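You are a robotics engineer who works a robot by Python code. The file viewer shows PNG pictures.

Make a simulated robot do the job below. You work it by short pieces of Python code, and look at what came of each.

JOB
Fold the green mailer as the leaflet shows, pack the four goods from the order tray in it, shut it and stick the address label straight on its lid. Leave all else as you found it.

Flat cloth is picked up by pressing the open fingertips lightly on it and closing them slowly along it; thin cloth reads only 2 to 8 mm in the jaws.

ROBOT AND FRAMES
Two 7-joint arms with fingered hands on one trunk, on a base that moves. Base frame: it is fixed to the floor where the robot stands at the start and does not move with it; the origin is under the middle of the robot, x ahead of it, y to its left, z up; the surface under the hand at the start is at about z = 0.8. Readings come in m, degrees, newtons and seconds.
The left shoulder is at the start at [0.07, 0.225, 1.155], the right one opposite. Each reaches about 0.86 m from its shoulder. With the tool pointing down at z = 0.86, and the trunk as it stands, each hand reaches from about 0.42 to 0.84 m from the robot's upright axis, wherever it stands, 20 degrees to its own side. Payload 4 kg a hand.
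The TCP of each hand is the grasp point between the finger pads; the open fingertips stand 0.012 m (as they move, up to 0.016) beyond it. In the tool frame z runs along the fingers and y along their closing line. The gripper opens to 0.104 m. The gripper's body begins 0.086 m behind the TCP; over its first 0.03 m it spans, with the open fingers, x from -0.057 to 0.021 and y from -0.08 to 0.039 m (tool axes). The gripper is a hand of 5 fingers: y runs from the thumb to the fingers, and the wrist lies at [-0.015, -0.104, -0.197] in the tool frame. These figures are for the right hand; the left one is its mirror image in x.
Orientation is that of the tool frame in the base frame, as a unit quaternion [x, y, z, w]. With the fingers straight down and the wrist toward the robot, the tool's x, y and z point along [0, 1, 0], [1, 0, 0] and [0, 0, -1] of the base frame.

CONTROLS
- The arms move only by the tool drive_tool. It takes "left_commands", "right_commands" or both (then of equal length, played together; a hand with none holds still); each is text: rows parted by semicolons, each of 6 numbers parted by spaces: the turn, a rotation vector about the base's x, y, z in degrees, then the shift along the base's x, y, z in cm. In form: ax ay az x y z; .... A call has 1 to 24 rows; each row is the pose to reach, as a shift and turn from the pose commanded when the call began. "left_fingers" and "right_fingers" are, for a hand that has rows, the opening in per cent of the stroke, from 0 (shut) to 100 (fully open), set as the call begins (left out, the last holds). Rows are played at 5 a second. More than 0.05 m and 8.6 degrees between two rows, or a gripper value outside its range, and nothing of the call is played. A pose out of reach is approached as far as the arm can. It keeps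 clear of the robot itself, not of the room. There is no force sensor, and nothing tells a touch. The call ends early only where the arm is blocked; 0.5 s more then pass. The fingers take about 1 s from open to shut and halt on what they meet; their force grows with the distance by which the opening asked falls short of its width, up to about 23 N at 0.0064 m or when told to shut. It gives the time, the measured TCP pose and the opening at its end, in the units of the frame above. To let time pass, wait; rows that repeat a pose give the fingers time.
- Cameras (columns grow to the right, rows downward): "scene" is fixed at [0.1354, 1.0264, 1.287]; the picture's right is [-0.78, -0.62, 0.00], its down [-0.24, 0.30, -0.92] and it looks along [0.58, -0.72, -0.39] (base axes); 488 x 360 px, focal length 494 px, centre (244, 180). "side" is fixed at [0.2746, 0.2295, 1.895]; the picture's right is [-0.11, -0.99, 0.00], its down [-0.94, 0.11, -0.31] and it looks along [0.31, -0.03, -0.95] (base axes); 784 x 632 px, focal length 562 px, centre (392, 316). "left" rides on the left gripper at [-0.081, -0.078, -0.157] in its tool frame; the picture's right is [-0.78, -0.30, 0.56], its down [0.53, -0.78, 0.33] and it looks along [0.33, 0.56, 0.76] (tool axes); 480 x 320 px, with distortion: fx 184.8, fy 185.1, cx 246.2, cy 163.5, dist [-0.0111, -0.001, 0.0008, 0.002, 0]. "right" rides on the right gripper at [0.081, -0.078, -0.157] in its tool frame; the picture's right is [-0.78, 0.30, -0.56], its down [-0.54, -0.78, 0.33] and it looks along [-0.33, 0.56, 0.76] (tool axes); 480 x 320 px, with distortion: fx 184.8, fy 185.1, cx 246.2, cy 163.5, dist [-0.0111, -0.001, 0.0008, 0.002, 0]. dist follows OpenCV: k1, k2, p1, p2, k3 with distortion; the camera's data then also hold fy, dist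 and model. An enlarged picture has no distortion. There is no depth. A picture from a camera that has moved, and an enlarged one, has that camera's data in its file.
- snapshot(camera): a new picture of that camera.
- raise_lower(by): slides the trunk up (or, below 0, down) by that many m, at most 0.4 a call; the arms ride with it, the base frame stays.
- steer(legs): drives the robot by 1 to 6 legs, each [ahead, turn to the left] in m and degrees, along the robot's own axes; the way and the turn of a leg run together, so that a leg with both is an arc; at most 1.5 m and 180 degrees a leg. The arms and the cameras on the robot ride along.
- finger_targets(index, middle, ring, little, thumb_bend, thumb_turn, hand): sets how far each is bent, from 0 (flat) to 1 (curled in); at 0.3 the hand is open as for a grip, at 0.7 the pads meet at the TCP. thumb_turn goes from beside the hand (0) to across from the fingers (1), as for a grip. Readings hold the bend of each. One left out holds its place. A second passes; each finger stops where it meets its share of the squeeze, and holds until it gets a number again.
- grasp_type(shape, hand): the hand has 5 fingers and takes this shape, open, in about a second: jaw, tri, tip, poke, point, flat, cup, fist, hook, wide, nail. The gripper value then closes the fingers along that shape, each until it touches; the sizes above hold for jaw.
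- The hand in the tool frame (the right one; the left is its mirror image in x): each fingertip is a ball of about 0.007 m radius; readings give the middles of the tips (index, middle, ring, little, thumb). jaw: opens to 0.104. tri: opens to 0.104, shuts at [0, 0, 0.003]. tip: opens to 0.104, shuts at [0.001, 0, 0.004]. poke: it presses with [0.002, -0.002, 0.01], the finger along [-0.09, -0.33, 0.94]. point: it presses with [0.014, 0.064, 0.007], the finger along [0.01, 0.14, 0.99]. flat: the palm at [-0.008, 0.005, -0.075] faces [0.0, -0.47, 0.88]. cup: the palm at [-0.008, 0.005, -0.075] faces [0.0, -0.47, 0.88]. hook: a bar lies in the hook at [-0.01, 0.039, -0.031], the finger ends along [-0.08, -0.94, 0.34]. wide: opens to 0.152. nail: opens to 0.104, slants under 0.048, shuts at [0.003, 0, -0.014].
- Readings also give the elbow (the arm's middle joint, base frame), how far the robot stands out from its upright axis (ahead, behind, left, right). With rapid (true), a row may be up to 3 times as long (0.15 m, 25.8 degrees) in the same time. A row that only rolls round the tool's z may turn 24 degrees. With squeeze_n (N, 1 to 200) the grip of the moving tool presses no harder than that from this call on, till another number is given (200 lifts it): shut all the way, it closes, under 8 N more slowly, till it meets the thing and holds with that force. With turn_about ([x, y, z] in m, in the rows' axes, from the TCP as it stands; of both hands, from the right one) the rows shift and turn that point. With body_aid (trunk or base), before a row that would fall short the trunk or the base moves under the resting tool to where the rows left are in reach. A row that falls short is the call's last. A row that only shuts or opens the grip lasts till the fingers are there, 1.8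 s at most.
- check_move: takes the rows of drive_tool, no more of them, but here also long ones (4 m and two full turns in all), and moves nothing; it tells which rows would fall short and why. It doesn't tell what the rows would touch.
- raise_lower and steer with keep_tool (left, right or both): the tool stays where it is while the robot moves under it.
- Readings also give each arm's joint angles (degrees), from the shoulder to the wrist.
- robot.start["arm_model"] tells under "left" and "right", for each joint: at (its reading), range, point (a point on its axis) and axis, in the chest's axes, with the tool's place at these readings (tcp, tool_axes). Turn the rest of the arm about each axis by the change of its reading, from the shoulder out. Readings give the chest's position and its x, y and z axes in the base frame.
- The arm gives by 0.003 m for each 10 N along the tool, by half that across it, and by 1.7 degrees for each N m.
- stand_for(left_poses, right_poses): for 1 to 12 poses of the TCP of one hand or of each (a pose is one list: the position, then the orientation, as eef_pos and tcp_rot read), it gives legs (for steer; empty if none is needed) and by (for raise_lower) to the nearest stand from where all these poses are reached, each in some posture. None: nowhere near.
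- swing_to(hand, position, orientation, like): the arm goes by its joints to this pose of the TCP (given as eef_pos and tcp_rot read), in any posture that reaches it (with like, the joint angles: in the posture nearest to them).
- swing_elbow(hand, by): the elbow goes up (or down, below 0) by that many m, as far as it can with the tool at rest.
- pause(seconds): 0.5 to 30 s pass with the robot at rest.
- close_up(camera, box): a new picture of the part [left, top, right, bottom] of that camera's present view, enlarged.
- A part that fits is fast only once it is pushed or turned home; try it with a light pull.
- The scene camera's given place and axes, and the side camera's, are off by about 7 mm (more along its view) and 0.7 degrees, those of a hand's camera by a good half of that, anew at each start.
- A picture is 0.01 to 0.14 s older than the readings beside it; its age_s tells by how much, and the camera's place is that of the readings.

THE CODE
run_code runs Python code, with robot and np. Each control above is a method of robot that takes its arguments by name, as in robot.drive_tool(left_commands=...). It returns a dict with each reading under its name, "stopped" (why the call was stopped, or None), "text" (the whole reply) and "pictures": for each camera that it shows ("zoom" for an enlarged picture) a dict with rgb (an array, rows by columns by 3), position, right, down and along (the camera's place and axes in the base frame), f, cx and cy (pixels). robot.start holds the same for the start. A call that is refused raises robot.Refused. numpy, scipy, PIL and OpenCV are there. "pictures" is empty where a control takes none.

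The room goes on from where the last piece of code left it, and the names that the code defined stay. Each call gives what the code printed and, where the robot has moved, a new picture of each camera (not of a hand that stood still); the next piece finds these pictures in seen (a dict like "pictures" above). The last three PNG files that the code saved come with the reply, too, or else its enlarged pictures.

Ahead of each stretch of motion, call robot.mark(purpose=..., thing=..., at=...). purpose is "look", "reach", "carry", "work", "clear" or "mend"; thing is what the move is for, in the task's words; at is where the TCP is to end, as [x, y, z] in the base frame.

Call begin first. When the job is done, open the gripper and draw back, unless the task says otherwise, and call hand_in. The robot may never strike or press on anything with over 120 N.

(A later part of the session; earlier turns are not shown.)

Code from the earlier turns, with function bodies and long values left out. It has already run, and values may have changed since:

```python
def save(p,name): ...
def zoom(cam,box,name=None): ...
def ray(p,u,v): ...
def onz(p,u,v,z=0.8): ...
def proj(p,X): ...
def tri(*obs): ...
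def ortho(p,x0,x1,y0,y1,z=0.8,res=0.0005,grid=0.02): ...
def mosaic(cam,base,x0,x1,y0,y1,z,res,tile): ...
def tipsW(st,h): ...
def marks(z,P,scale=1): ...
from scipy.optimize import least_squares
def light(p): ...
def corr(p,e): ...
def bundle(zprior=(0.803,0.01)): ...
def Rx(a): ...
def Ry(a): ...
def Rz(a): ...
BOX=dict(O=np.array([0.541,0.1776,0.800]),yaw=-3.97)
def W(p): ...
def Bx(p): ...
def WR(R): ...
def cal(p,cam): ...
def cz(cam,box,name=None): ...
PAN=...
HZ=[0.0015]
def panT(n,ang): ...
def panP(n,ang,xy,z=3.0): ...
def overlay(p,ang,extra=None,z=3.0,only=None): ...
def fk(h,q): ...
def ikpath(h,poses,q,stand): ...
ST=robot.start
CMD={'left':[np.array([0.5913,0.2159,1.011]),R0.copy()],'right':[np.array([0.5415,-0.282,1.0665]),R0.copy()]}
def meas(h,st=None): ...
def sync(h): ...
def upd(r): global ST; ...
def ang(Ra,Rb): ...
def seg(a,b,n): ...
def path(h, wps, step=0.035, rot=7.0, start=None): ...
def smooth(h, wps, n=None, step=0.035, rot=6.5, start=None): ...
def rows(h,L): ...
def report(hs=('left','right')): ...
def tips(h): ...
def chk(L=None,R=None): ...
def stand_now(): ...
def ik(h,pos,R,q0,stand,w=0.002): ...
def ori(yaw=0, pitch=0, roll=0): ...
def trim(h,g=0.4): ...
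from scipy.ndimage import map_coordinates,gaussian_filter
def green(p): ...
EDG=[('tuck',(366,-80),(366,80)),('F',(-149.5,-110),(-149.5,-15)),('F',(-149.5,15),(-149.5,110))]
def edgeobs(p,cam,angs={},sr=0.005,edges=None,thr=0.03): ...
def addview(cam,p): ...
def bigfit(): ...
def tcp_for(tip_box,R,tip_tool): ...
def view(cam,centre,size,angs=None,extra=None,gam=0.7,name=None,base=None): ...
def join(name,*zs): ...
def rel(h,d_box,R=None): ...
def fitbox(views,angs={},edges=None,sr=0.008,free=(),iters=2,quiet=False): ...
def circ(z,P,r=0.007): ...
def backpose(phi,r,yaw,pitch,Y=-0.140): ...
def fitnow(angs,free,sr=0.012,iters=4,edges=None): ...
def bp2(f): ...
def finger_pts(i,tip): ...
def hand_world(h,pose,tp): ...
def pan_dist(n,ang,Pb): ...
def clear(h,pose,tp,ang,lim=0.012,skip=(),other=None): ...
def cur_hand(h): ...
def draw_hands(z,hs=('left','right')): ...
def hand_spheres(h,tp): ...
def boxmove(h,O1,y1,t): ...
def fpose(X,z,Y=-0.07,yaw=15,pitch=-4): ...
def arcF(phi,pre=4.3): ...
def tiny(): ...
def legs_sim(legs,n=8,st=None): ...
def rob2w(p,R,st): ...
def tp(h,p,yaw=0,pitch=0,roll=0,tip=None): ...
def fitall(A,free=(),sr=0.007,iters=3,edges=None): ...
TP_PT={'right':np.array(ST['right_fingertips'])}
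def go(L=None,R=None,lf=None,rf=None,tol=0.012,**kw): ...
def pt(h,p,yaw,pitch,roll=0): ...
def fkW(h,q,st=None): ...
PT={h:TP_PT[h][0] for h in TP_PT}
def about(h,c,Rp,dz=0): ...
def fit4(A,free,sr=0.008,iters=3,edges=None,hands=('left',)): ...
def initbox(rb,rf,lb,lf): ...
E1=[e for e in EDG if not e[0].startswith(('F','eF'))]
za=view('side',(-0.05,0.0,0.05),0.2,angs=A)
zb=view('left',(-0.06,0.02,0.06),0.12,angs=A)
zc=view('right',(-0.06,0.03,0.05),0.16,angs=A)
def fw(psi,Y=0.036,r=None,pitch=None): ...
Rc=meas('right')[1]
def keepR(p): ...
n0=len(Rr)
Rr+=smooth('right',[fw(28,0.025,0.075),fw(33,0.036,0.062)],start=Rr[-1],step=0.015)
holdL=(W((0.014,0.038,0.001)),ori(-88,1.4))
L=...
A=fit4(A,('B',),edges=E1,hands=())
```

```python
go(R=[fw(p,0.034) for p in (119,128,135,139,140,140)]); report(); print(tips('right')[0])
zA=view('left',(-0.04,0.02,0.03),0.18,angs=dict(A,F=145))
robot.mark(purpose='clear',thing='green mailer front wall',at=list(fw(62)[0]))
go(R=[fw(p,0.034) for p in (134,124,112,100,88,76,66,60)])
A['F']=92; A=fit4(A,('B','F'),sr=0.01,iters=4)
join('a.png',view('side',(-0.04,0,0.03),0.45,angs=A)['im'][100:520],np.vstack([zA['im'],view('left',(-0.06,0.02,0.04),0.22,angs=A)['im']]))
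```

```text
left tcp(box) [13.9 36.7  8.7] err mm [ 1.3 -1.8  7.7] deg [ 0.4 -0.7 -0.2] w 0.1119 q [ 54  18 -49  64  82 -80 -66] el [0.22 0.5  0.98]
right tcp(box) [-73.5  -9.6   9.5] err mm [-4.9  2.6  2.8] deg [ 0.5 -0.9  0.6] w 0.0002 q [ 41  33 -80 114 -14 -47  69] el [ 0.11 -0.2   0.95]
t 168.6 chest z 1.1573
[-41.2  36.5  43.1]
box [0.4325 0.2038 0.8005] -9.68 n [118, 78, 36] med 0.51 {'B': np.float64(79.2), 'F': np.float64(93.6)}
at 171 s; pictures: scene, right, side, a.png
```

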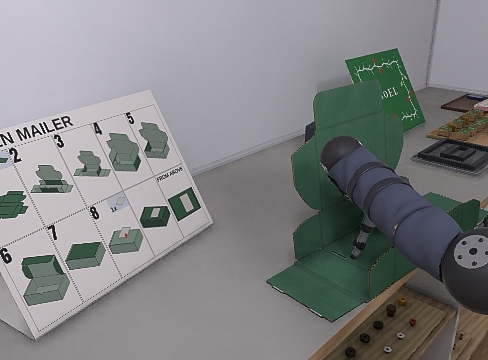

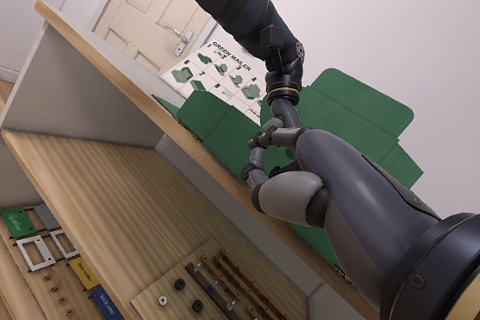

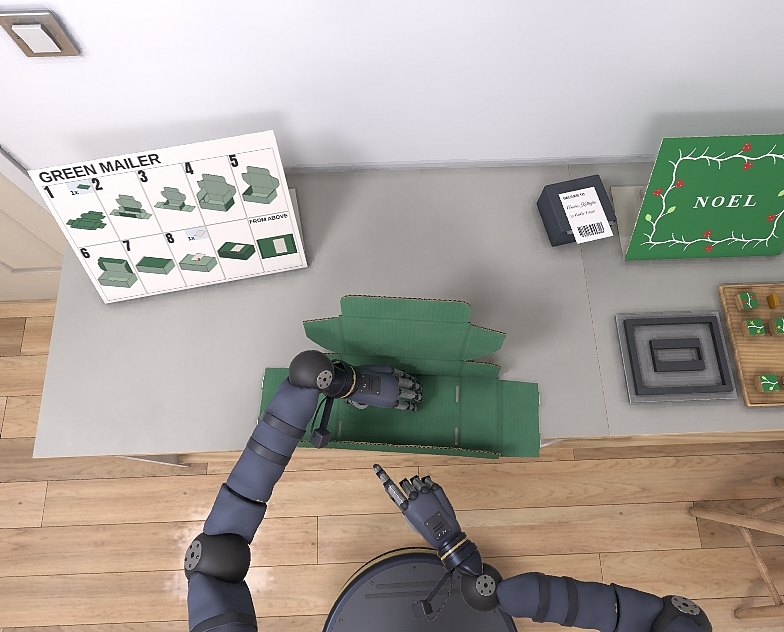

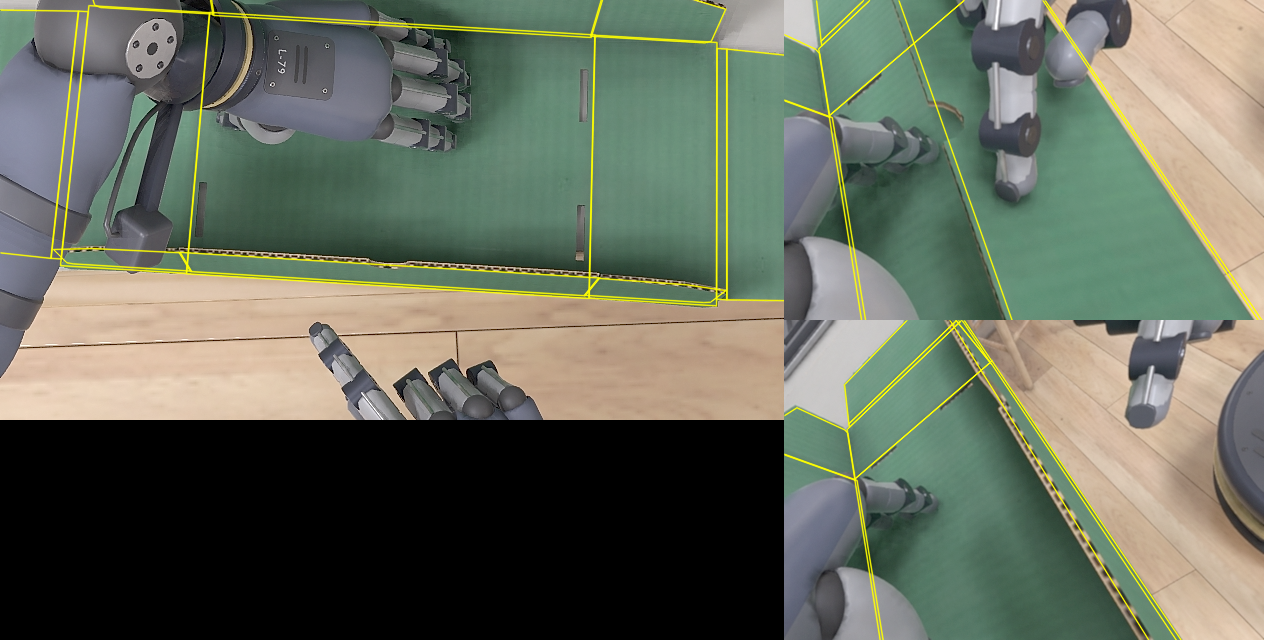

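```python
A.update(F=93,eFR=0,eBR=0,eFL=0,eBL=0)
def earpose(h,n,th,yaw,pitch,A,r=55,hz=26,gap=0.0,roll=0):
    s=-1 if n[-1]=='R' else 1; sx=-1 if n[1]=='F' else 1
    c=panP(n,dict(A,**{n:th}),[(sx*(78+hz),s*(114.7+r))],z=-6.8-gap)[0]
    return pt(h,(c[0],abs(c[1]),c[2]),yaw,pitch,roll)
def earF(h,th,**k): return earpose(h,'eF'+h[0].upper(),th,np.interp(th,[0,150],[45,80]),np.interp(th,[0,150],[25,18]),A,**k)
def earB(h,th,**k): return earpose(h,'eB'+h[0].upper(),th,np.interp(th,[0,50,150],[80,76,62]),np.interp(th,[0,60,150],[24,24,16]),A,**k)
oth=cur_hand('left');st=stand_now()
q=ST['right_joint angles']
for th in (0,45,90,120,152):
    p=earF('right',th);q,e,el,mg=ik('right',*p,q,st);print('F',th,clear('right',p,TP_PT['right'],dict(A,eFR=th),other=oth),'|',q.round(0),round(e,4),'|',clear('left',meas('left'),ST['left_fingertips'],dict(A,eFR=th),skip=('floor','oL','B')))
for th in (-15,0,25,45,70,90,120,152):
    p=earB('right',th);q,e,el,mg=ik('right',*p,q,st);print('B',th,clear('right',p,TP_PT['right'],dict(A,eFR=97,eBR=max(th,0)),other=oth),'|',q.round(0),round(e,4),'|',clear('left',meas('left'),ST['left_fingertips'],dict(A,eBR=th),skip=('floor','oL','B')))
```

```text
F 0 eFR/t0:-0 eFR/f0:8 | [ 26.  72. -67. 126.  -8. -19.  67.] 0.0 | 
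F 45 eFR/t0:-0 eFR/f0:11 | [ 50.  68. -84. 113.  58.  -9.   5.] 0.0 | 
F 90 eFR/t0:0 eFR/f0:10 | [ 34.  54. -53. 102.  91. -33. -39.] 0.0 | 
F 120 eFR/t0:0 eFR/f0:7 | [ 31.  44. -44.  98.  88. -46. -45.] 0.0 | 
F 152 eFR/t0:0 eFR/f0:3 eFR/t4:8 | [ 33.  40. -43.  96.  88. -54. -48.] 0.0 | 
B -15 eBR/f0:7 eBR/t0:10 | [ 49.  26. -29.  44.  99. -75. -86.] 0.0 | 
B 0 eBR/f0:-4 eBR/t0:-4 | [ 45.  28. -28.  51.  99. -74. -83.] 0.0 | 
B 25 eBR/t0:-0 eBR/f0:1 | [ 39.  32. -26.  64.  99. -70. -75.] 0.0 | 
B 45 eBR/t0:0 eBR/f0:5 | [ 34.  34. -26.  72.  97. -67. -70.] 0.0 | 
B 70 eBR/t0:0 eBR/f0:9 | [ 30.  36. -26.  82.  93. -61. -61.] 0.0 | 
B 90 eBR/t0:-0 eBR/f0:11 | [ 30.  37. -29.  88.  88. -57. -52.] 0.0 | 
B 120 eBR/t0:-0 eBR/f0:11 HAND:t2/t0:50 | [ 32.  37. -36.  92.  79. -52. -39.] 0.0 | 
B 152 eBR/t0:0 eBR/f0:10 HAND:t2/t0:26 | [ 38.  35. -43.  91.  71. -49. -27.] 0.0 | eBR/t2:9
at 171 s; pictures: none, as the robot has not moved
```

```python
Rr=smooth('right',[pt('right',(-0.13,0.08,0.05),42,35),earF('right',-35),earF('right',-10)],step=0.03)
robot.mark(purpose='reach',thing='green mailer front ear',at=list(Rr[-1][0]))
print([clear('right',p,TP_PT['right'],A,lim=0.008) for p in Rr])
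ok=go(R=Rr)
robot.mark(purpose='work',thing='green mailer front ear',at=list(earF('right',152)[0]))
Rr=[earF('right',t) for t in (4,20,38,56,74,92,110,126,140,149,153,153)]
ok=ok and go(R=Rr); report(); zA=view('left',(-0.05,-0.08,0.03),0.16,angs=dict(A,eFR=150))
robot.mark(purpose='clear',thing='green mailer front ear',at=list(earF('right',70)[0]))
if ok: go(R=[earF('right',t) for t in (145,130,112,94,78,66)])
A['eFR']=95
E2=[e for e in EDG if not e[0].startswith(('F','eF'))]
A=fit4(A,('B',),edges=E2,hands=(),iters=2,sr=0.005)
join('a.png',view('side',(-0.03,-0.1,0.03),0.25,angs=A)['im'][60:560],np.vstack([zA['im'],view('left',(-0.05,-0.1,0.03),0.16,angs=A)['im']]))
```

```text
['', '', '', '', '', '', '', '', '']
left tcp(box) [13.2 37.1  8.8] err mm [ 2.4 -0.9  7.8] deg [ 0.8 -0.6 -0.1] w 0.1144 q [ 54  19 -49  64  82 -80 -66] el [0.21 0.5  0.98]
right tcp(box) [ -39.7 -129.9    6.7] err mm [ 1.9  0.4 -0.3] deg [-0.1 -0.  -0. ] w 0.0002 q [  95   41 -133   96   12   16   66] el [ 0.17 -0.24  1.16]
t 175.7 chest z 1.1558
box [0.4265 0.2098 0.8005] -13.18 n [58, 62] med 0.47 {'B': np.float64(78.7)}
at 177 s; pictures: scene, right, left, side, a.png
```

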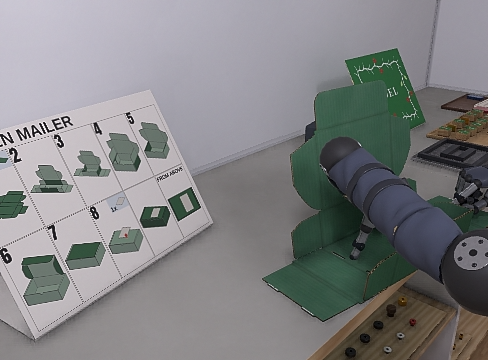

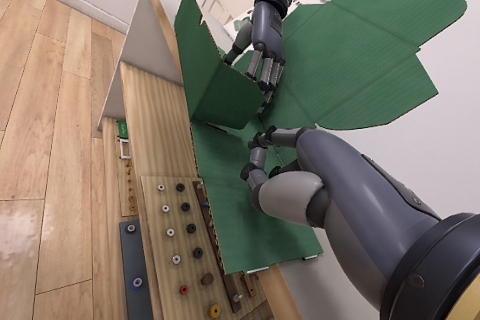

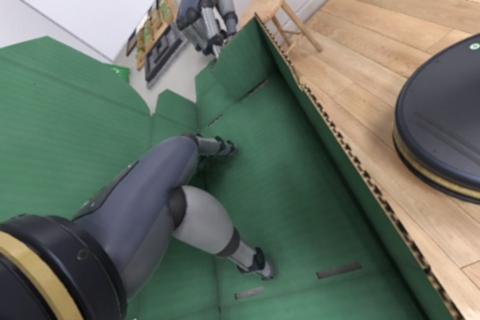

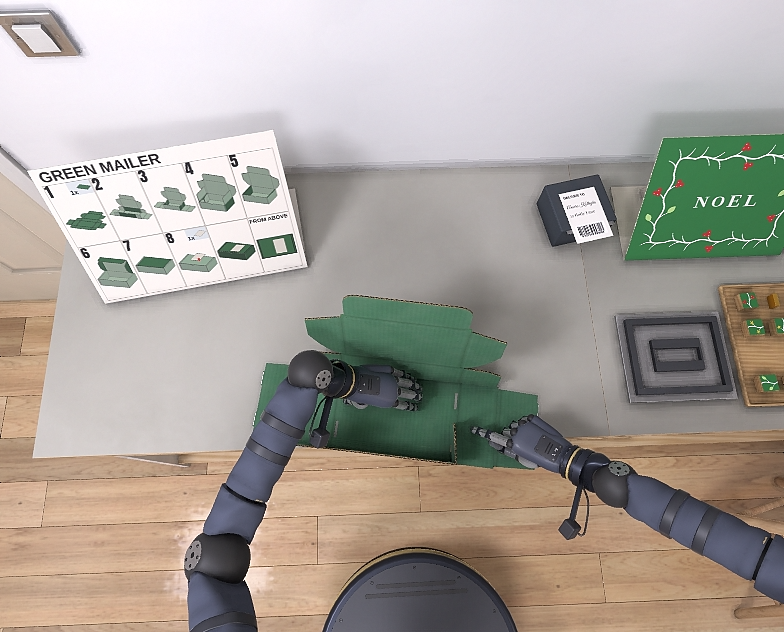

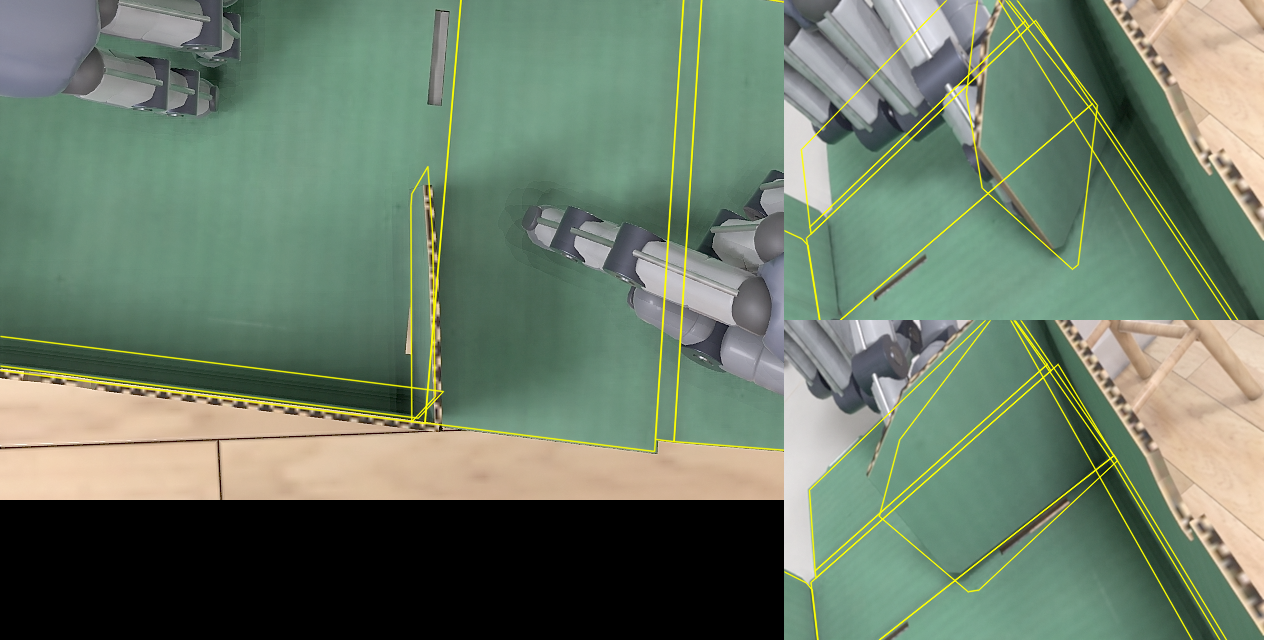

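```python
def edgeobs(p,cam,angs={},sr=0.005,edges=None,thr=0.03):
    pc=cal(p,cam);g=green(p);H,Wd=g.shape;out=[]
    cb=Bx(pc['position'])
    for n,a,b in (edges or EDG):
        R,t0=panT(n,angs);c=(cb-t0)@R;zf=3.0 if c[2]>0.0015 else 0.0
        a=np.array(a,float);b=np.array(b,float);k=max(3,int(np.linalg.norm(b-a)/8));m=(a+b)/2
        if abs(c[2])/np.linalg.norm(c-np.r_[m/1e3,0])<0.06: continue
        cen=np.mean(PAN[n][3],0);nn=np.array([-(b-a)[1],(b-a)[0]]);nn/=np.linalg.norm(nn)
        if nn@(cen-m)<0: nn=-nn
        for t in np.linspace(0.12,0.88,k):
            xy=np.array([a+(b-a)*t,a+(b-a)*(t+0.01),a+(b-a)*t+nn*3]);P=W(panP(n,angs,xy,zf))
            if (P[0]-pc['position'])@pc['along']<0.05: continue
            q=proj(pc,P);d=q[1]-q[0];d/=np.linalg.norm(d);nr=np.array([-d[1],d[0]])
            if nr@(q[2]-q[0])>0: nr=-nr
            r=max(3,sr*pc['f']/np.linalg.norm(P[0]-pc['position']));s=np.arange(-r-2,r+2,0.25);S=q[0]+s[:,None]*nr
            if S.min()<2 or S[:,0].max()>Wd-3 or S[:,1].max()>H-3: continue
            v=map_coordinates(g,[S[:,1]-0.5,S[:,0]-0.5],order=1);gr=np.gradient(v)[8:-8]
            i=np.argmin(gr*np.exp(-(s[8:-8]/r)**2*0.5))+8
            if v[i-8]<0.06 or v[i:i+9].min()>0.04 or v[i-8]-v[i:i+9].min()<thr: continue
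            out.append((n,np.r_[xy[0],zf],S[i],nr))
    return out
def fitbox(views,angs={},edges=None,sr=0.008,free=(),iters=2,quiet=False,pose=True,hz=False):
    angs=dict(angs)
    for it in range(iters):
        E=[(cal(p,c),edgeobs(p,c,angs,sr if it==0 else max(0.0025,sr*0.5**it),edges)) for c,p in views]
        O0=BOX['O'].copy();y0=BOX['yaw'];h0=HZ[0]
        def f(x):
            A=dict(angs);A.update({n:angs.get(n,0)+x[4+i]*100 for i,n in enumerate(free)});HZ[0]=h0+x[3]
            R=Rz(y0+x[2]*100);T={n:panT(n,A) for n in PAN};r=[x[4:]*4,x[:3]*(50 if pose else 1e5),x[3:4]*(100 if hz else 1e6)]
            for pc,e in E:
                if not e: continue
                P=np.array([T[o[0]][0]@o[1]/1e3+T[o[0]][1] for o in e]);X=O0+[x[0],x[1],0]+P@R.T
                r.append(np.sum((proj(pc,X)-np.array([o[2] for o in e]))*np.array([o[3] for o in e]),1)*np.linalg.norm(X-pc['position'],axis=1)/pc['f']*1000)
            return np.concatenate(r)
        s=least_squares(f,np.zeros(4+len(free)),loss='cauchy',f_scale=1.0 if it else 2.0,x_scale=0.01)
        HZ[0]=h0+(s.x[3] if hz else 0)
        if pose: BOX['O']=O0+[s.x[0],s.x[1],0];BOX['yaw']=y0+s.x[2]*100
        angs.update({n:angs.get(n,0)+s.x[4+i]*100 for i,n in enumerate(free)})
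    cnt={n:sum(o[0]==n for _,e in E for o in e) for n in free}
    if not quiet: print('box',BOX['O'],round(BOX['yaw'],2),'n',[len(e) for _,e in E],'med',np.median(np.abs(s.fun)).round(2),' '.join('%s=%.1f(%d)'%(n,angs[n],cnt[n]) for n in free),'hz %.1f'%(HZ[0]*1e3) if hz else '')
    return angs
for s_,c in ((1,'L'),(-1,'R')):
    EDG+= [('eF'+c,(-144,s_*164),(-148,s_*114.7)),('eB'+c,(144,s_*164),(148,s_*114.7)),('w'+c,(215.4,s_*171),(187,s_*154))]
A.update(F=85,eFR=98,B=78.7)
vs=[('side',zoom('side',[245,280,410,413])),('side',zoom('side',[400,280,565,413])),('side',zoom('side',[245,380,410,513])),('side',zoom('side',[400,380,565,513])),('scene',zoom('scene',[240,70,470,240])),('scene',zoom('scene',[240,180,470,345])),('left',zoom('left',[200,0,480,190])),('left',zoom('left',[200,130,480,320])),('right',zoom('right',[130,0,400,200]))]
A=fitbox(vs,angs=A,free=('B','F','eFR','lid','tuck','eFL','eBR','eBL'),sr=0.005,iters=4,hz=True)
join('a.png',view('side',(-0.03,-0.1,0.03),0.25,angs=A)['im'][60:560],np.vstack([view('right',(-0.03,-0.11,0.04),0.2,angs=A)['im'],view('left',(-0.05,-0.1,0.03),0.16,angs=A)['im']]))
```

```text
box [0.4265 0.2101 0.8005] -13.2 n [47, 57, 5, 28, 78, 70, 31, 8, 66] med 0.32 B=80.5(0) F=87.6(56) eFR=98.8(30) lid=-1.7(0) tuck=0.7(50) eFL=-0.1(18) eBR=1.1(28) eBL=2.4(35) hz 3.6
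at 177 s; pictures: a.png
```

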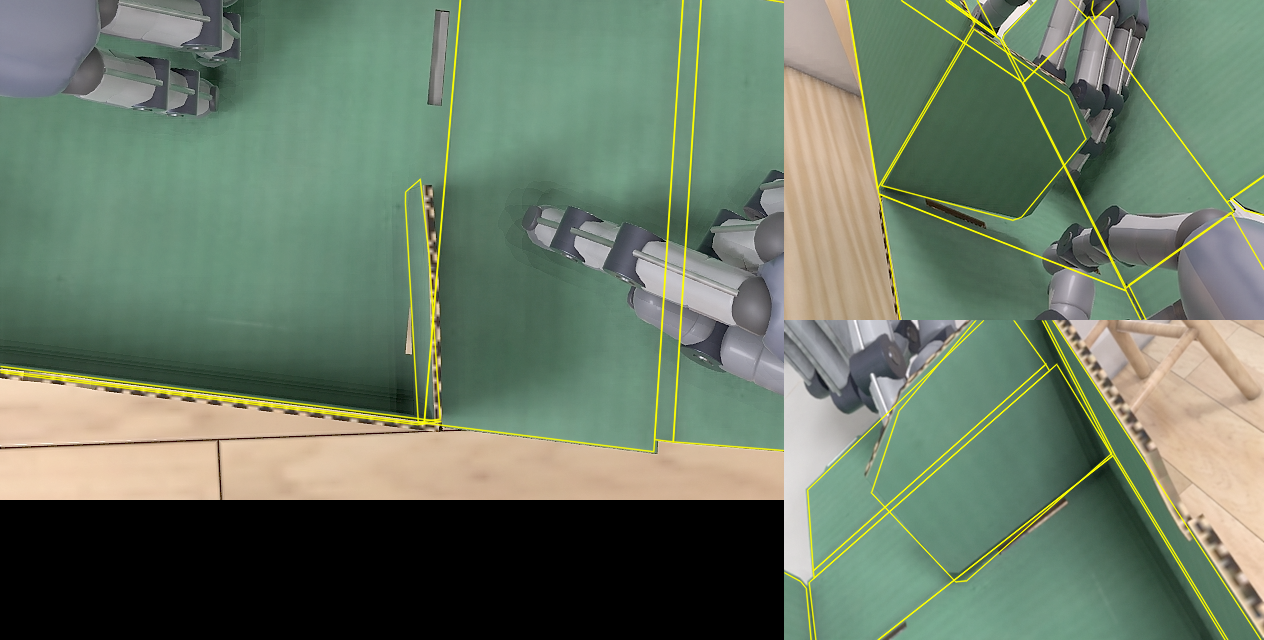

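```python
HZ[0]=0.003
A=fitbox(vs,angs=A,free=('B','F','eFR','lid','tuck'),sr=0.003,iters=1)
def earB(h,th,**k): return earpose(h,'eB'+h[0].upper(),th,np.interp(th,[0,50,150],[78,76,62]),np.interp(th,[0,60,150],[20,22,16]),A,hz=np.interp(th,[0,60,140],[17,12,8]),r=56,**k)
Rr=smooth('right',[pt('right',(0.02,0.23,0.035),72,20),pt('right',(0.10,0.235,0.035),78,20),earB('right',-45),earB('right',-22)],step=0.025)
oth=cur_hand('left')
print([clear('right',p,TP_PT['right'],A,lim=0.006) for p in Rr], [round(hand_world('right',p,TP_PT['right'])[0][:,2].min()-0.8075,3) for p in Rr[-3:]])
ths=(-8,8,25,43,61,79,97,113,126,135,139,139)
R2=[earB('right',t) for t in ths]
for t,p in list(zip(ths,R2))[::2]: print(t,clear('right',p,TP_PT['right'],dict(A,eBR=max(t,0)),other=oth,lim=0.008))
r=robot.check_move(right_commands=rows('right',(Rr+R2)[:24])); print(r['text'][:200]); tiny()
```

```text
box [0.4265 0.21   0.8005] -13.17 n [47, 57, 5, 28, 77, 69, 30, 8, 67] med 0.36 B=79.9(0) F=87.2(57) eFR=97.9(30) lid=-1.0(0) tuck=0.1(50) 
['', '', '', '', '', '', 'eBR/t0:4', '', '', ''] [np.float64(0.015), np.float64(0.011), np.float64(0.007)]
-8 eBR/f0:1 eBR/t0:3
25 eBR/t0:-0 eBR/f0:1
61 eBR/t0:-0 eBR/f0:7
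97 eBR/t0:-0
126 eBR/t0:-0 HAND:t1/t0:40
139 eBR/t0:-0 HAND:t1/t0:28
every row is in reach
right fingertips at the last pose, as now bent (base frame): [[0.443, 0.126, 0.819], [0.408, 0.046, 0.854], [0.418, 0.034, 0.857], [0.425, 0.025, 0.862], [0.416, 0.098, 0.835]]
at 177 s; pictures: scene, side
```

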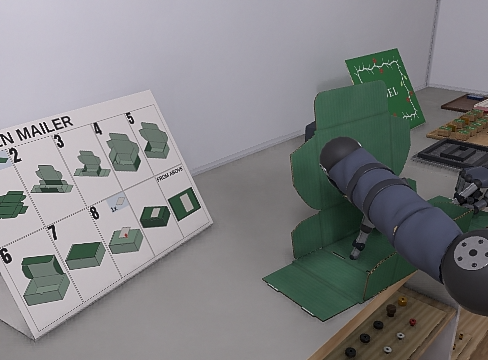

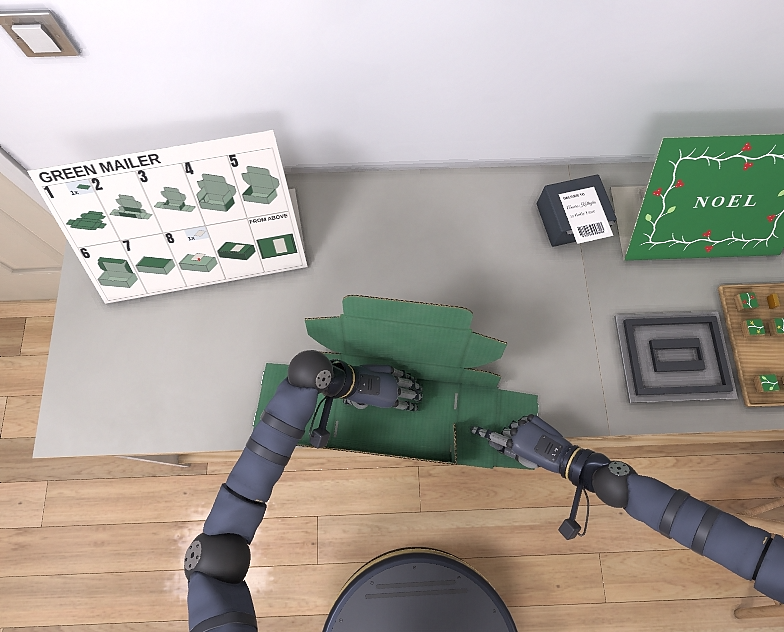

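```python
Rr=smooth('right',[pt('right',(0.02,0.24,0.035),72,20),pt('right',(0.11,0.25,0.035),78,20),earB('right',-45),earB('right',-22)],step=0.028)
robot.mark(purpose='reach',thing='green mailer back ear',at=list(Rr[-1][0]))
ok=go(R=Rr)
robot.mark(purpose='work',thing='green mailer back ear',at=list(R2[-1][0]))
ok=ok and go(R=R2); report(); zA=view('left',(0.04,-0.08,0.03),0.18,angs=dict(A,eBR=139))
robot.mark(purpose='clear',thing='green mailer back ear',at=list(earB('right',60)[0]))
if ok: go(R=[earB('right',t) for t in (130,115,98,80,66,56)])
A['eBR']=90
def views(h=('left',)):
    v=[('side',zoom('side',[245,280,410,413])),('side',zoom('side',[400,280,565,413])),('side',zoom('side',[245,380,410,513])),('side',zoom('side',[400,380,565,513])),('scene',zoom('scene',[240,70,470,240])),('scene',zoom('scene',[240,180,470,345]))]
    if 'left' in h: v+=[('left',zoom('left',[150,0,430,190])),('left',zoom('left',[200,130,480,320]))]
    if 'right' in h: v+=[('right',zoom('right',[50,0,330,190])),('right',zoom('right',[0,130,280,320]))]
    return v
A=fitbox(views(('left','right')),angs=A,free=('B','F','eFR','eBR','lid'),sr=0.01,iters=4)
join('a.png',view('side',(0.0,-0.1,0.03),0.3,angs=A)['im'][60:560],np.vstack([zA['im'],view('right',(0.01,-0.11,0.04),0.25,angs=A)['im']]))
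```

```text
left tcp(box) [17.2 32.9  9. ] err mm [ 1.4 -1.   8. ] deg [-0.1 -0.7 -0.1] w 0.1149 q [ 54  19 -49  64  82 -80 -66] el [0.21 0.51 0.98]
right tcp(box) [  20.5 -139.1   -0.2] err mm [-0.7 -0.3 -1.4] deg [ 0.1 -0.1  0.3] w 0.0002 q [  89   43 -126   97   11   -2   74] el [ 0.16 -0.25  1.14]
t 182.6 chest z 1.1559
box [0.4271 0.2096 0.8005] -13.12 n [47, 48, 5, 33, 69, 67, 40, 8, 36, 14] med 0.41 B=81.3(0) F=86.5(38) eFR=98.2(24) eBR=95.8(43) lid=-0.6(0)
at 184 s; pictures: scene, right, side, a.png
```

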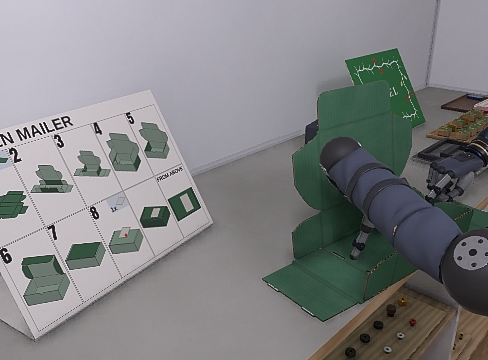

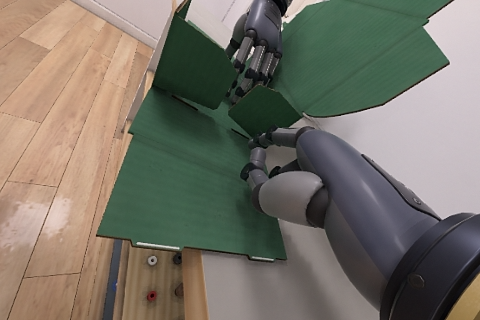

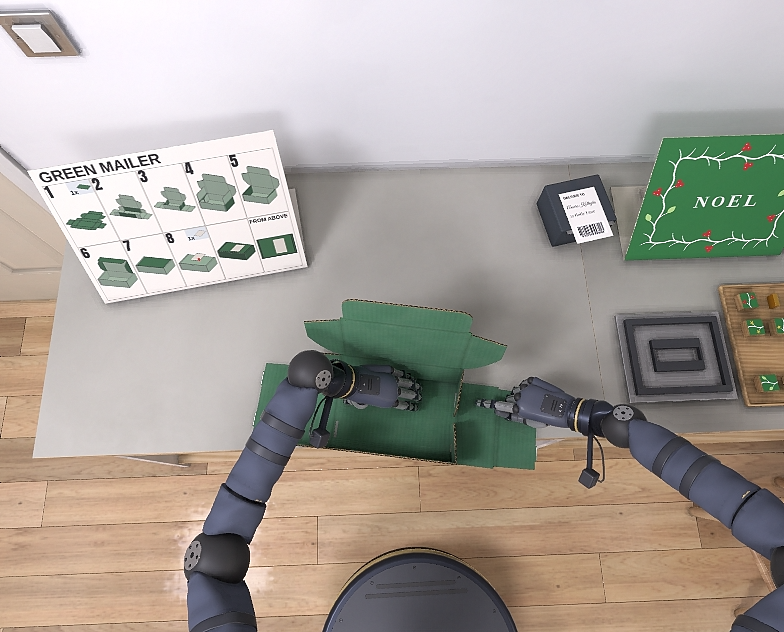

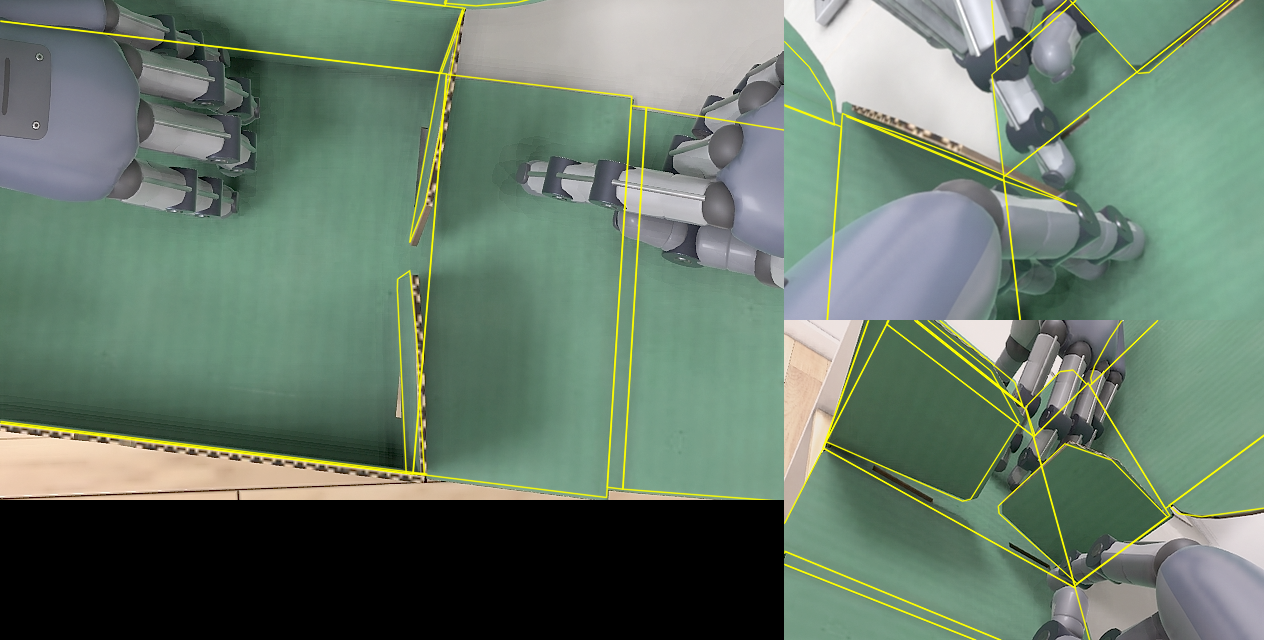

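```python
gl=pt('left',(0.07,0.245,0.075),35,3); gr=(W((0.0,-0.10,0.105)),ori(86,3))
L=smooth('left',[(CMD['left'][0]+[-0.01,0,0.10],None),(W((-0.01,0.16,0.13)),ori(-60,2)),gl],step=0.03)
Rr=smooth('right',[(CMD['right'][0]+[-0.01,-0.02,0.09],None),(W((0.0,-0.16,0.12)),ori(82,8)),gr],n=len(L))
print([clear('left',p,ST['left_fingertips'],A,lim=0.008,skip=('floor',),other=hand_world('right',q,TP_PT['right'])) for p,q in zip(L,Rr)],[clear('right',p,TP_PT['right'],A,lim=0.008) for p in Rr])
robot.mark(purpose='reach',thing='green mailer',at=list(gl[0]))
if go(L=L,R=Rr):
    trim('left',0.6);trim('right',0.5)
    upd(robot.grasp_type(shape='wide',hand='right')); upd(robot.grasp_type(shape='point',hand='left'))
    report(); print(ST['right_fingertips'],ST['right_bend'],ST['left_fingertips']); tiny()
```

```text
['', '', '', '', '', '', '', '', '', '', '', '', ''] ['', '', '', '', '', '', '', '', '', '', '', '', '']
left tcp(box) [ 24.7 293.7  69.7] err mm [-0.4  1.  -1.1] deg [0.1 0.1 0.2] w 0.0 q [ 49  44 -34  72  78 -69 -37] el [0.15 0.64 1.01]
right tcp(box) [ -0.2 -97.4 103. ] err mm [ 0.1  1.8 -1. ] deg [0. 0. 0.] w 0.1522 q [ 115   26 -140   93  -17   24  114] el [ 0.19 -0.17  1.27]
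t 190.0 chest z 1.1563
[[0.0059, 0.0816, -0.0151], [-0.0111, 0.0833, -0.0136], [-0.0269, 0.0844, -0.0173], [-0.0459, 0.0785, -0.0379], [0.0003, -0.0835, -0.016]] [0.14, 0.16, 0.13, 0.0, 0.0, 1.0] [[-0.0125, 0.0587, 0.0028], [0.0091, -0.0071, -0.0548], [0.0251, -0.0101, -0.0589], [0.039, -0.0113, -0.0609], [-0.0178, 0.0329, -0.027]]
at 190 s; pictures: scene, right, left, side
```

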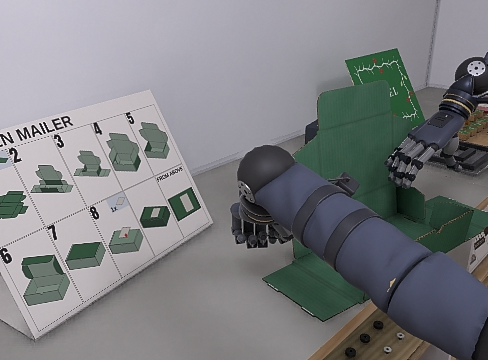

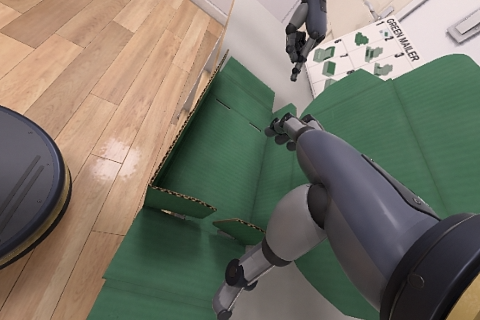

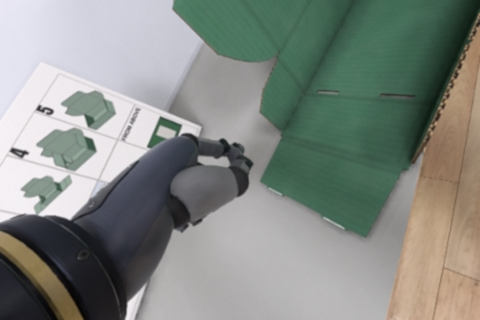

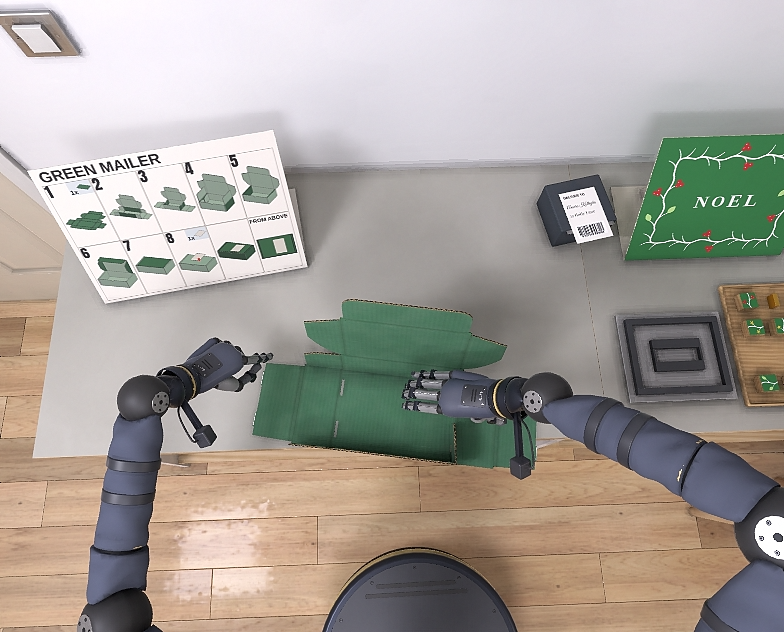

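```python
TPW=np.array([[0.006,0.0615,0.002],[-0.011,0.062,0.003],[-0.028,0.063,-0.001],[-0.043,0.059,-0.021],[0,-0.062,0.001]])
Rh=ori(88,6); gr=(tcp_for((0.004,-0.088,0.02),Rh,TPW[4]),Rh)
gl=pt('left',(0.088,0.238,0.016),35,0)
Rr=smooth('right',[(gr[0]+[0,0,0.09],Rh),gr],step=0.025); L=smooth('left',[(gl[0]+[0,0,0.03],gl[1]),gl],n=len(Rr))
print([clear('right',p,TPW,A,lim=0.008,skip=('floor',)) for p in Rr])
robot.mark(purpose='reach',thing='green mailer',at=list(gr[0]))
if go(L=L,R=Rr,rf=73):
    report(); print(tips('right'),tips('left')[0],ST['right_fingertips'],ST['left_fingertips'][0])
    tr=tips('right')[4]; tl=tips('left')[0]
    a=rel('right',(0,0,7.5-tr[2]),CMD['right'][1]); b=rel('left',((78-tl[0])*0.3,0,4.3-tl[2]),CMD['left'][1]); H=rel('left',(77.5-tl[0],0,4.3-tl[2]),CMD['left'][1])
    piv=tipsW(ST,'right')[4];piv[2]=0; dy=-3.5-BOX['yaw']
    ts=(0.05,0.15,0.3,0.47,0.64,0.8,0.92,1.0)
    Rr=seg(CMD['right'],a,3)+[a]+[(piv+Rz(dy*t)@(a[0]-piv),Rz(dy*t)@a[1]) for t in ts]
    L=seg(CMD['left'],b,3)+[H]+[(piv+Rz(dy*t)@(H[0]-piv),Rz(dy*t)@H[1]) for t in ts]
    robot.mark(purpose='work',thing='green mailer',at=list(L[-1][0]))
    go(L=L,R=Rr); BOX['O']=piv+Rz(dy)@(BOX['O']-piv);BOX['yaw']+=dy
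    A=fitbox(views(()),angs=A,free=('B','F'),sr=0.01,iters=4); report(); print(tips('right'),tips('left')[0])
    join('a.png',view('side',(0,0,0),0.66,angs=A)['im'][120:500])
```

```text
['', '', '', '', '', '', '']
left tcp(box) [ 47.6 285.6  17.7] err mm [3.2 0.  1.1] deg [-0.1 -0.1 -0.2] w 0.0 q [ 50  38 -37  62  75 -66 -42] el [0.17 0.61 1.  ]
right tcp(box) [  3.1 -25.6  24.9] err mm [-2.7  1.6 -2.6] deg [-0.2 -0.1 -0.2] w 0.1079 q [ 100   17 -134   81  -16   20  109] el [ 0.24 -0.12  1.2 ]
t 192.6 chest z 1.1563
[[ -0.6  33.3  29. ]
 [ 16.7  36.4  28.9]
 [ 32.7  36.   32.9]
 [ 47.8  30.6  51.9]
 [  0.7 -87.7  18.3]] [ 88.3 241.6  15. ] [[0.006, 0.0588, 0.0018], [-0.0112, 0.0625, 0.0024], [-0.0272, 0.0631, -0.0016], [-0.0426, 0.0603, -0.0209], [0.0001, -0.0625, 0.0003]] [-0.0125, 0.0587, 0.0028]
box [0.416  0.2087 0.8005] -7.53 n [57, 40, 12, 19, 53, 39] med 0.22 B=80.8(0) F=88.0(27) 
left tcp(box) [ 12.5 288.5   7.2] err mm [ 2.8 -0.8  1.3] deg [-0.2 -0.5 -0.1] w 0.0 q [ 35  50 -33  86  70 -60 -20] el [0.1  0.67 0.99]
right tcp(box) [  3.3 -25.3  15.7] err mm [-1.1 -1.6 -1. ] deg [-0.2 -0.2  0.1] w 0.1084 q [  96   17 -130   76  -18   29  101] el [ 0.23 -0.12  1.18]
t 195.5 chest z 1.1563
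[[ -4.9  33.1  19.9]
 [ 12.1  37.5  19.7]
 [ 28.1  38.3  23.8]
 [ 43.6  34.1  42.8]
 [  5.5 -87.4   9. ]] [ 59.  243.9   8.1]
at 196 s; pictures: scene, right, left, side, a.png
```

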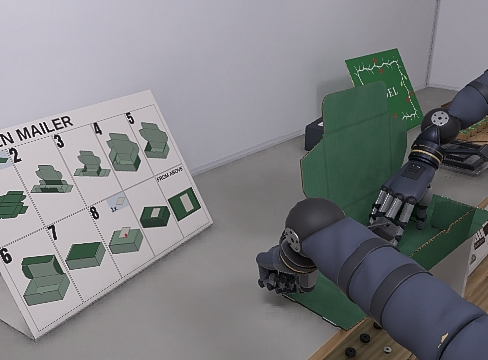

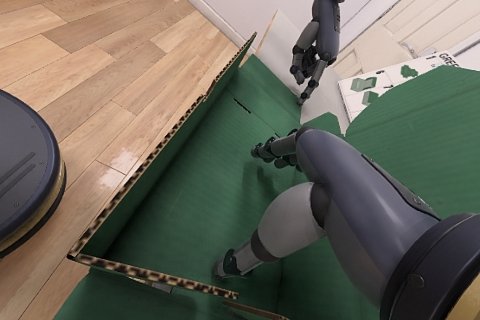

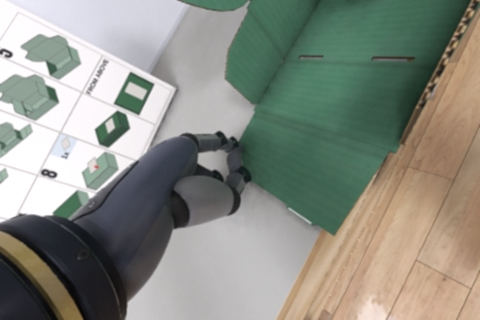

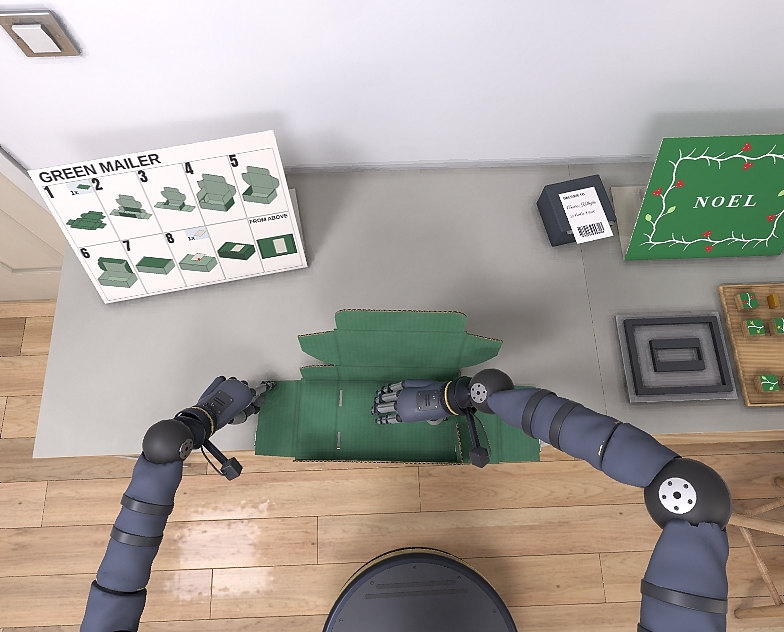

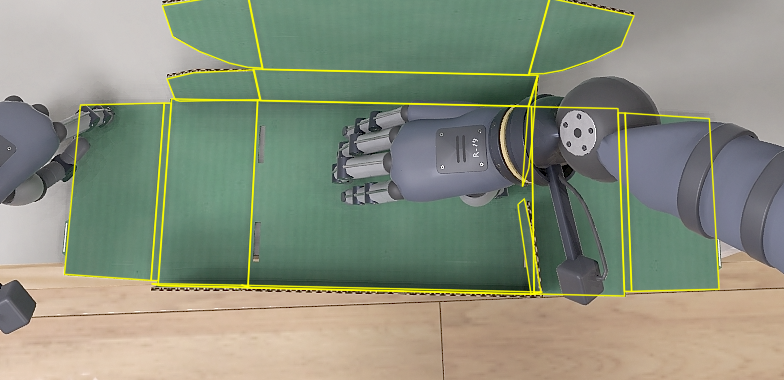

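```python
def earB(h,th,**k): return earpose(h,'eB'+h[0].upper(),th,np.interp(th,[0,50,150],[72,74,62]),np.interp(th,[0,60,150],[16,20,16]),A,hz=np.interp(th,[0,60,140],[17,12,8]),r=56,**k)
TP_PT['left']=np.array(ST['left_fingertips']);PT['left']=TP_PT['left'][0]
L=smooth('left',[(CMD['left'][0]+[0.005,0,0.025],None),pt('left',(0.125,0.235,0.03),60,10),earB('left',-45),earB('left',-14)],step=0.025)
print([clear('left',p,TP_PT['left'],A,lim=0.005) for p in L])
H=earB('left',-7); print(clear('left',H,TP_PT['left'],A,lim=0.005))
piv=tipsW(ST,'right')[4];piv[2]=0; dy=-2.6-BOX['yaw']
L+=[H]+[(piv+Rz(dy*t)@(H[0]-piv),Rz(dy*t)@H[1]) for t in (0.25,0.55,0.85,1.0)]
print(robot.check_move(left_commands=rows('left',L))['text'][:250])
robot.mark(purpose='work',thing='green mailer',at=list(L[-1][0]))
if go(L=L):
    BOX['O']=piv+Rz(dy)@(BOX['O']-piv);BOX['yaw']+=dy
    A=fitbox(views(()),angs=A,free=('B','F','eBL'),sr=0.01,iters=4); report(); print(tips('right'),tips('left')[0])
    join('a.png',view('side',(0,0,0),0.66,angs=A)['im'][120:500])
```

```text
['', '', '', '', '', '', '', '', '']
eBL/f0:1 eBL/t0:4
every row is in reach
left fingertips at the last pose, as now bent (base frame): [[0.515, 0.373, 0.819], [0.515, 0.46, 0.854], [0.53, 0.468, 0.858], [0.541, 0.472, 0.863], [0.501, 0.409, 0.836]]
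box [0.4088 0.2081 0.8005] -3.81 n [52, 39, 20, 17, 63, 51] med 0.23 B=80.9(0) F=88.0(23) eBL=6.4(31) 
left tcp(box) [ 88.6 234.7   0.3] err mm [1.9 1.1 0.8] deg [ 0.1 -0.1  0.2] w 0.096 q [ 48  33 -30  51  95 -76 -80] el [0.18 0.58 0.98]
right tcp(box) [  9.7 -23.4  14.4] err mm [-0.  -0.7 -2.3] deg [-0.   0.1 -0. ] w 0.1114 q [  96   17 -130   76  -18   29  101] el [ 0.24 -0.12  1.18]
t 198.8 chest z 1.1558
[[  5.5  35.6  18. ]
 [ 22.8  38.6  18.5]
 [ 38.8  38.4  22.5]
 [ 54.1  33.1  41.4]
 [  7.6 -86.3   8.8]] [ 95.  173.1  17.9]
at 199 s; pictures: scene, left, side, a.png
```

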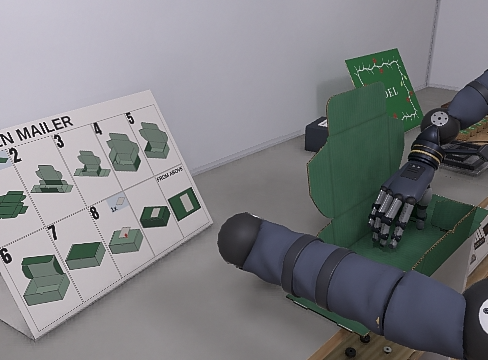

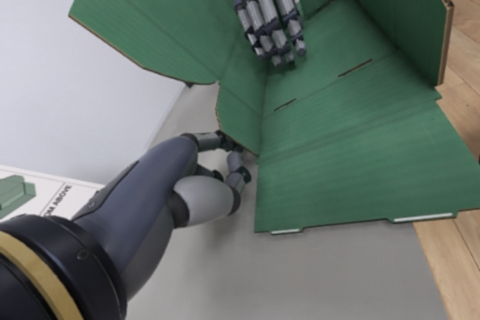

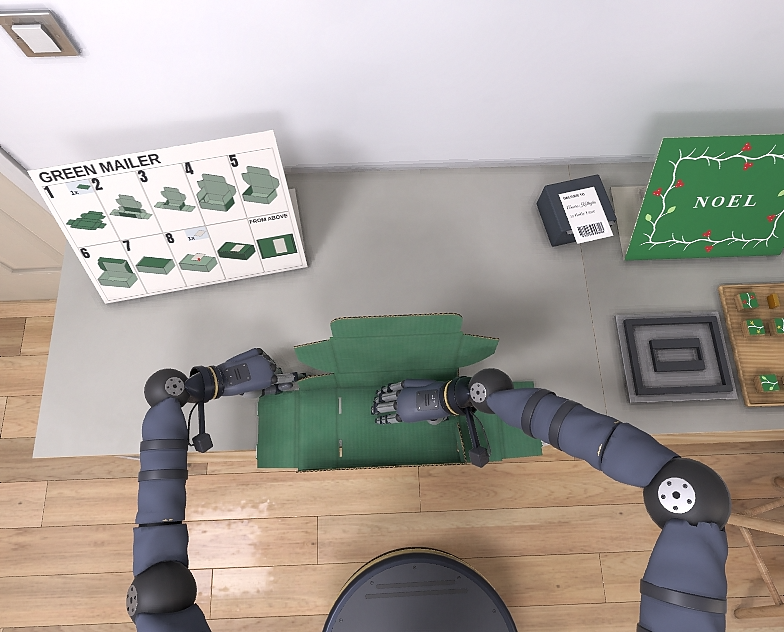

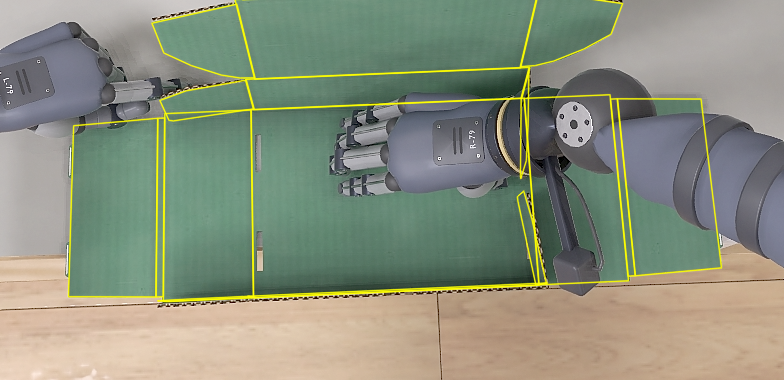

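```python
def repose(h,i,R,dz):
    t=np.array(ST[h+'_fingertips'][i]);c=CMD[h][0]+CMD[h][1]@t
    return (c-R@t+[0,0,dz],R)
g=repose('right',4,ori(89,1.2),-0.0075)
robot.mark(purpose='work',thing='green mailer back ear',at=list(earB('left',139)[0]))
Rr=seg(CMD['right'],g,4)
ths=(8,25,43,61,79,97,113,126,135,139,139)
L=[tuple(CMD['left'])]*3+[earB('left',t) for t in ths]
oth=hand_world('right',(g[0]+[0,0,0.006],g[1]),ST['right_fingertips'])
print(clear('left',L[-1],TP_PT['left'],dict(A,eBL=139),other=oth,lim=0.008),'|',clear('right',(g[0]+[0,0,0.006],g[1]),ST['right_fingertips'],dict(A,eBL=139),skip=('floor',)))
ok=go(L=L,R=Rr); report(); print(tips('right')); zA=view('right',(0.04,0.08,0.03),0.18,angs=dict(A,eBL=139))
robot.mark(purpose='clear',thing='green mailer back ear',at=list(earB('left',60)[0]))
if ok: go(L=[earB('left',t) for t in (130,115,98,80,66,56)])
A['eBL']=95
A=fitbox(views(('left',)),angs=A,free=('B','F','eBL'),sr=0.01,iters=4)
join('a.png',view('side',(0.0,0.1,0.03),0.3,angs=A)['im'][60:560],np.vstack([zA['im'],view('left',(0.01,0.11,0.04),0.25,angs=A)['im']]))
```

```text
eBL/t0:-0 HAND:t2/t0:25 | eBR/f4:9 eBR/t4:9 eFR/f4:11 eFR/t4:11
left tcp(box) [ 22.8 139.4   2.9] err mm [1.3 0.3 3.2] deg [-0.1  0.  -0.3] w 0.0 q [ 31  38 -32  86  86 -59 -51] el [0.11 0.61 0.94]
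right tcp(box) [  8.1 -22.4   9.4] err mm [-0.9  0.1  5.5] deg [ 0.2 -0.4 -0. ] w 0.1104 q [  98   13 -134   75  -19   29  104] el [ 0.24 -0.1   1.19]
t 202.0 chest z 1.1559
[[  3.3  38.5   8.5]
 [ 20.1  40.7   8.8]
 [ 36.4  40.1  12.7]
 [ 51.6  36.6  32.1]
 [  7.2 -85.8   8.2]]
box [0.409  0.2078 0.8005] -3.75 n [38, 41, 13, 14, 56, 42, 26, 18] med 0.26 B=81.8(0) F=87.8(23) eBL=97.7(9)
at 204 s; pictures: scene, right, left, side, a.png
```

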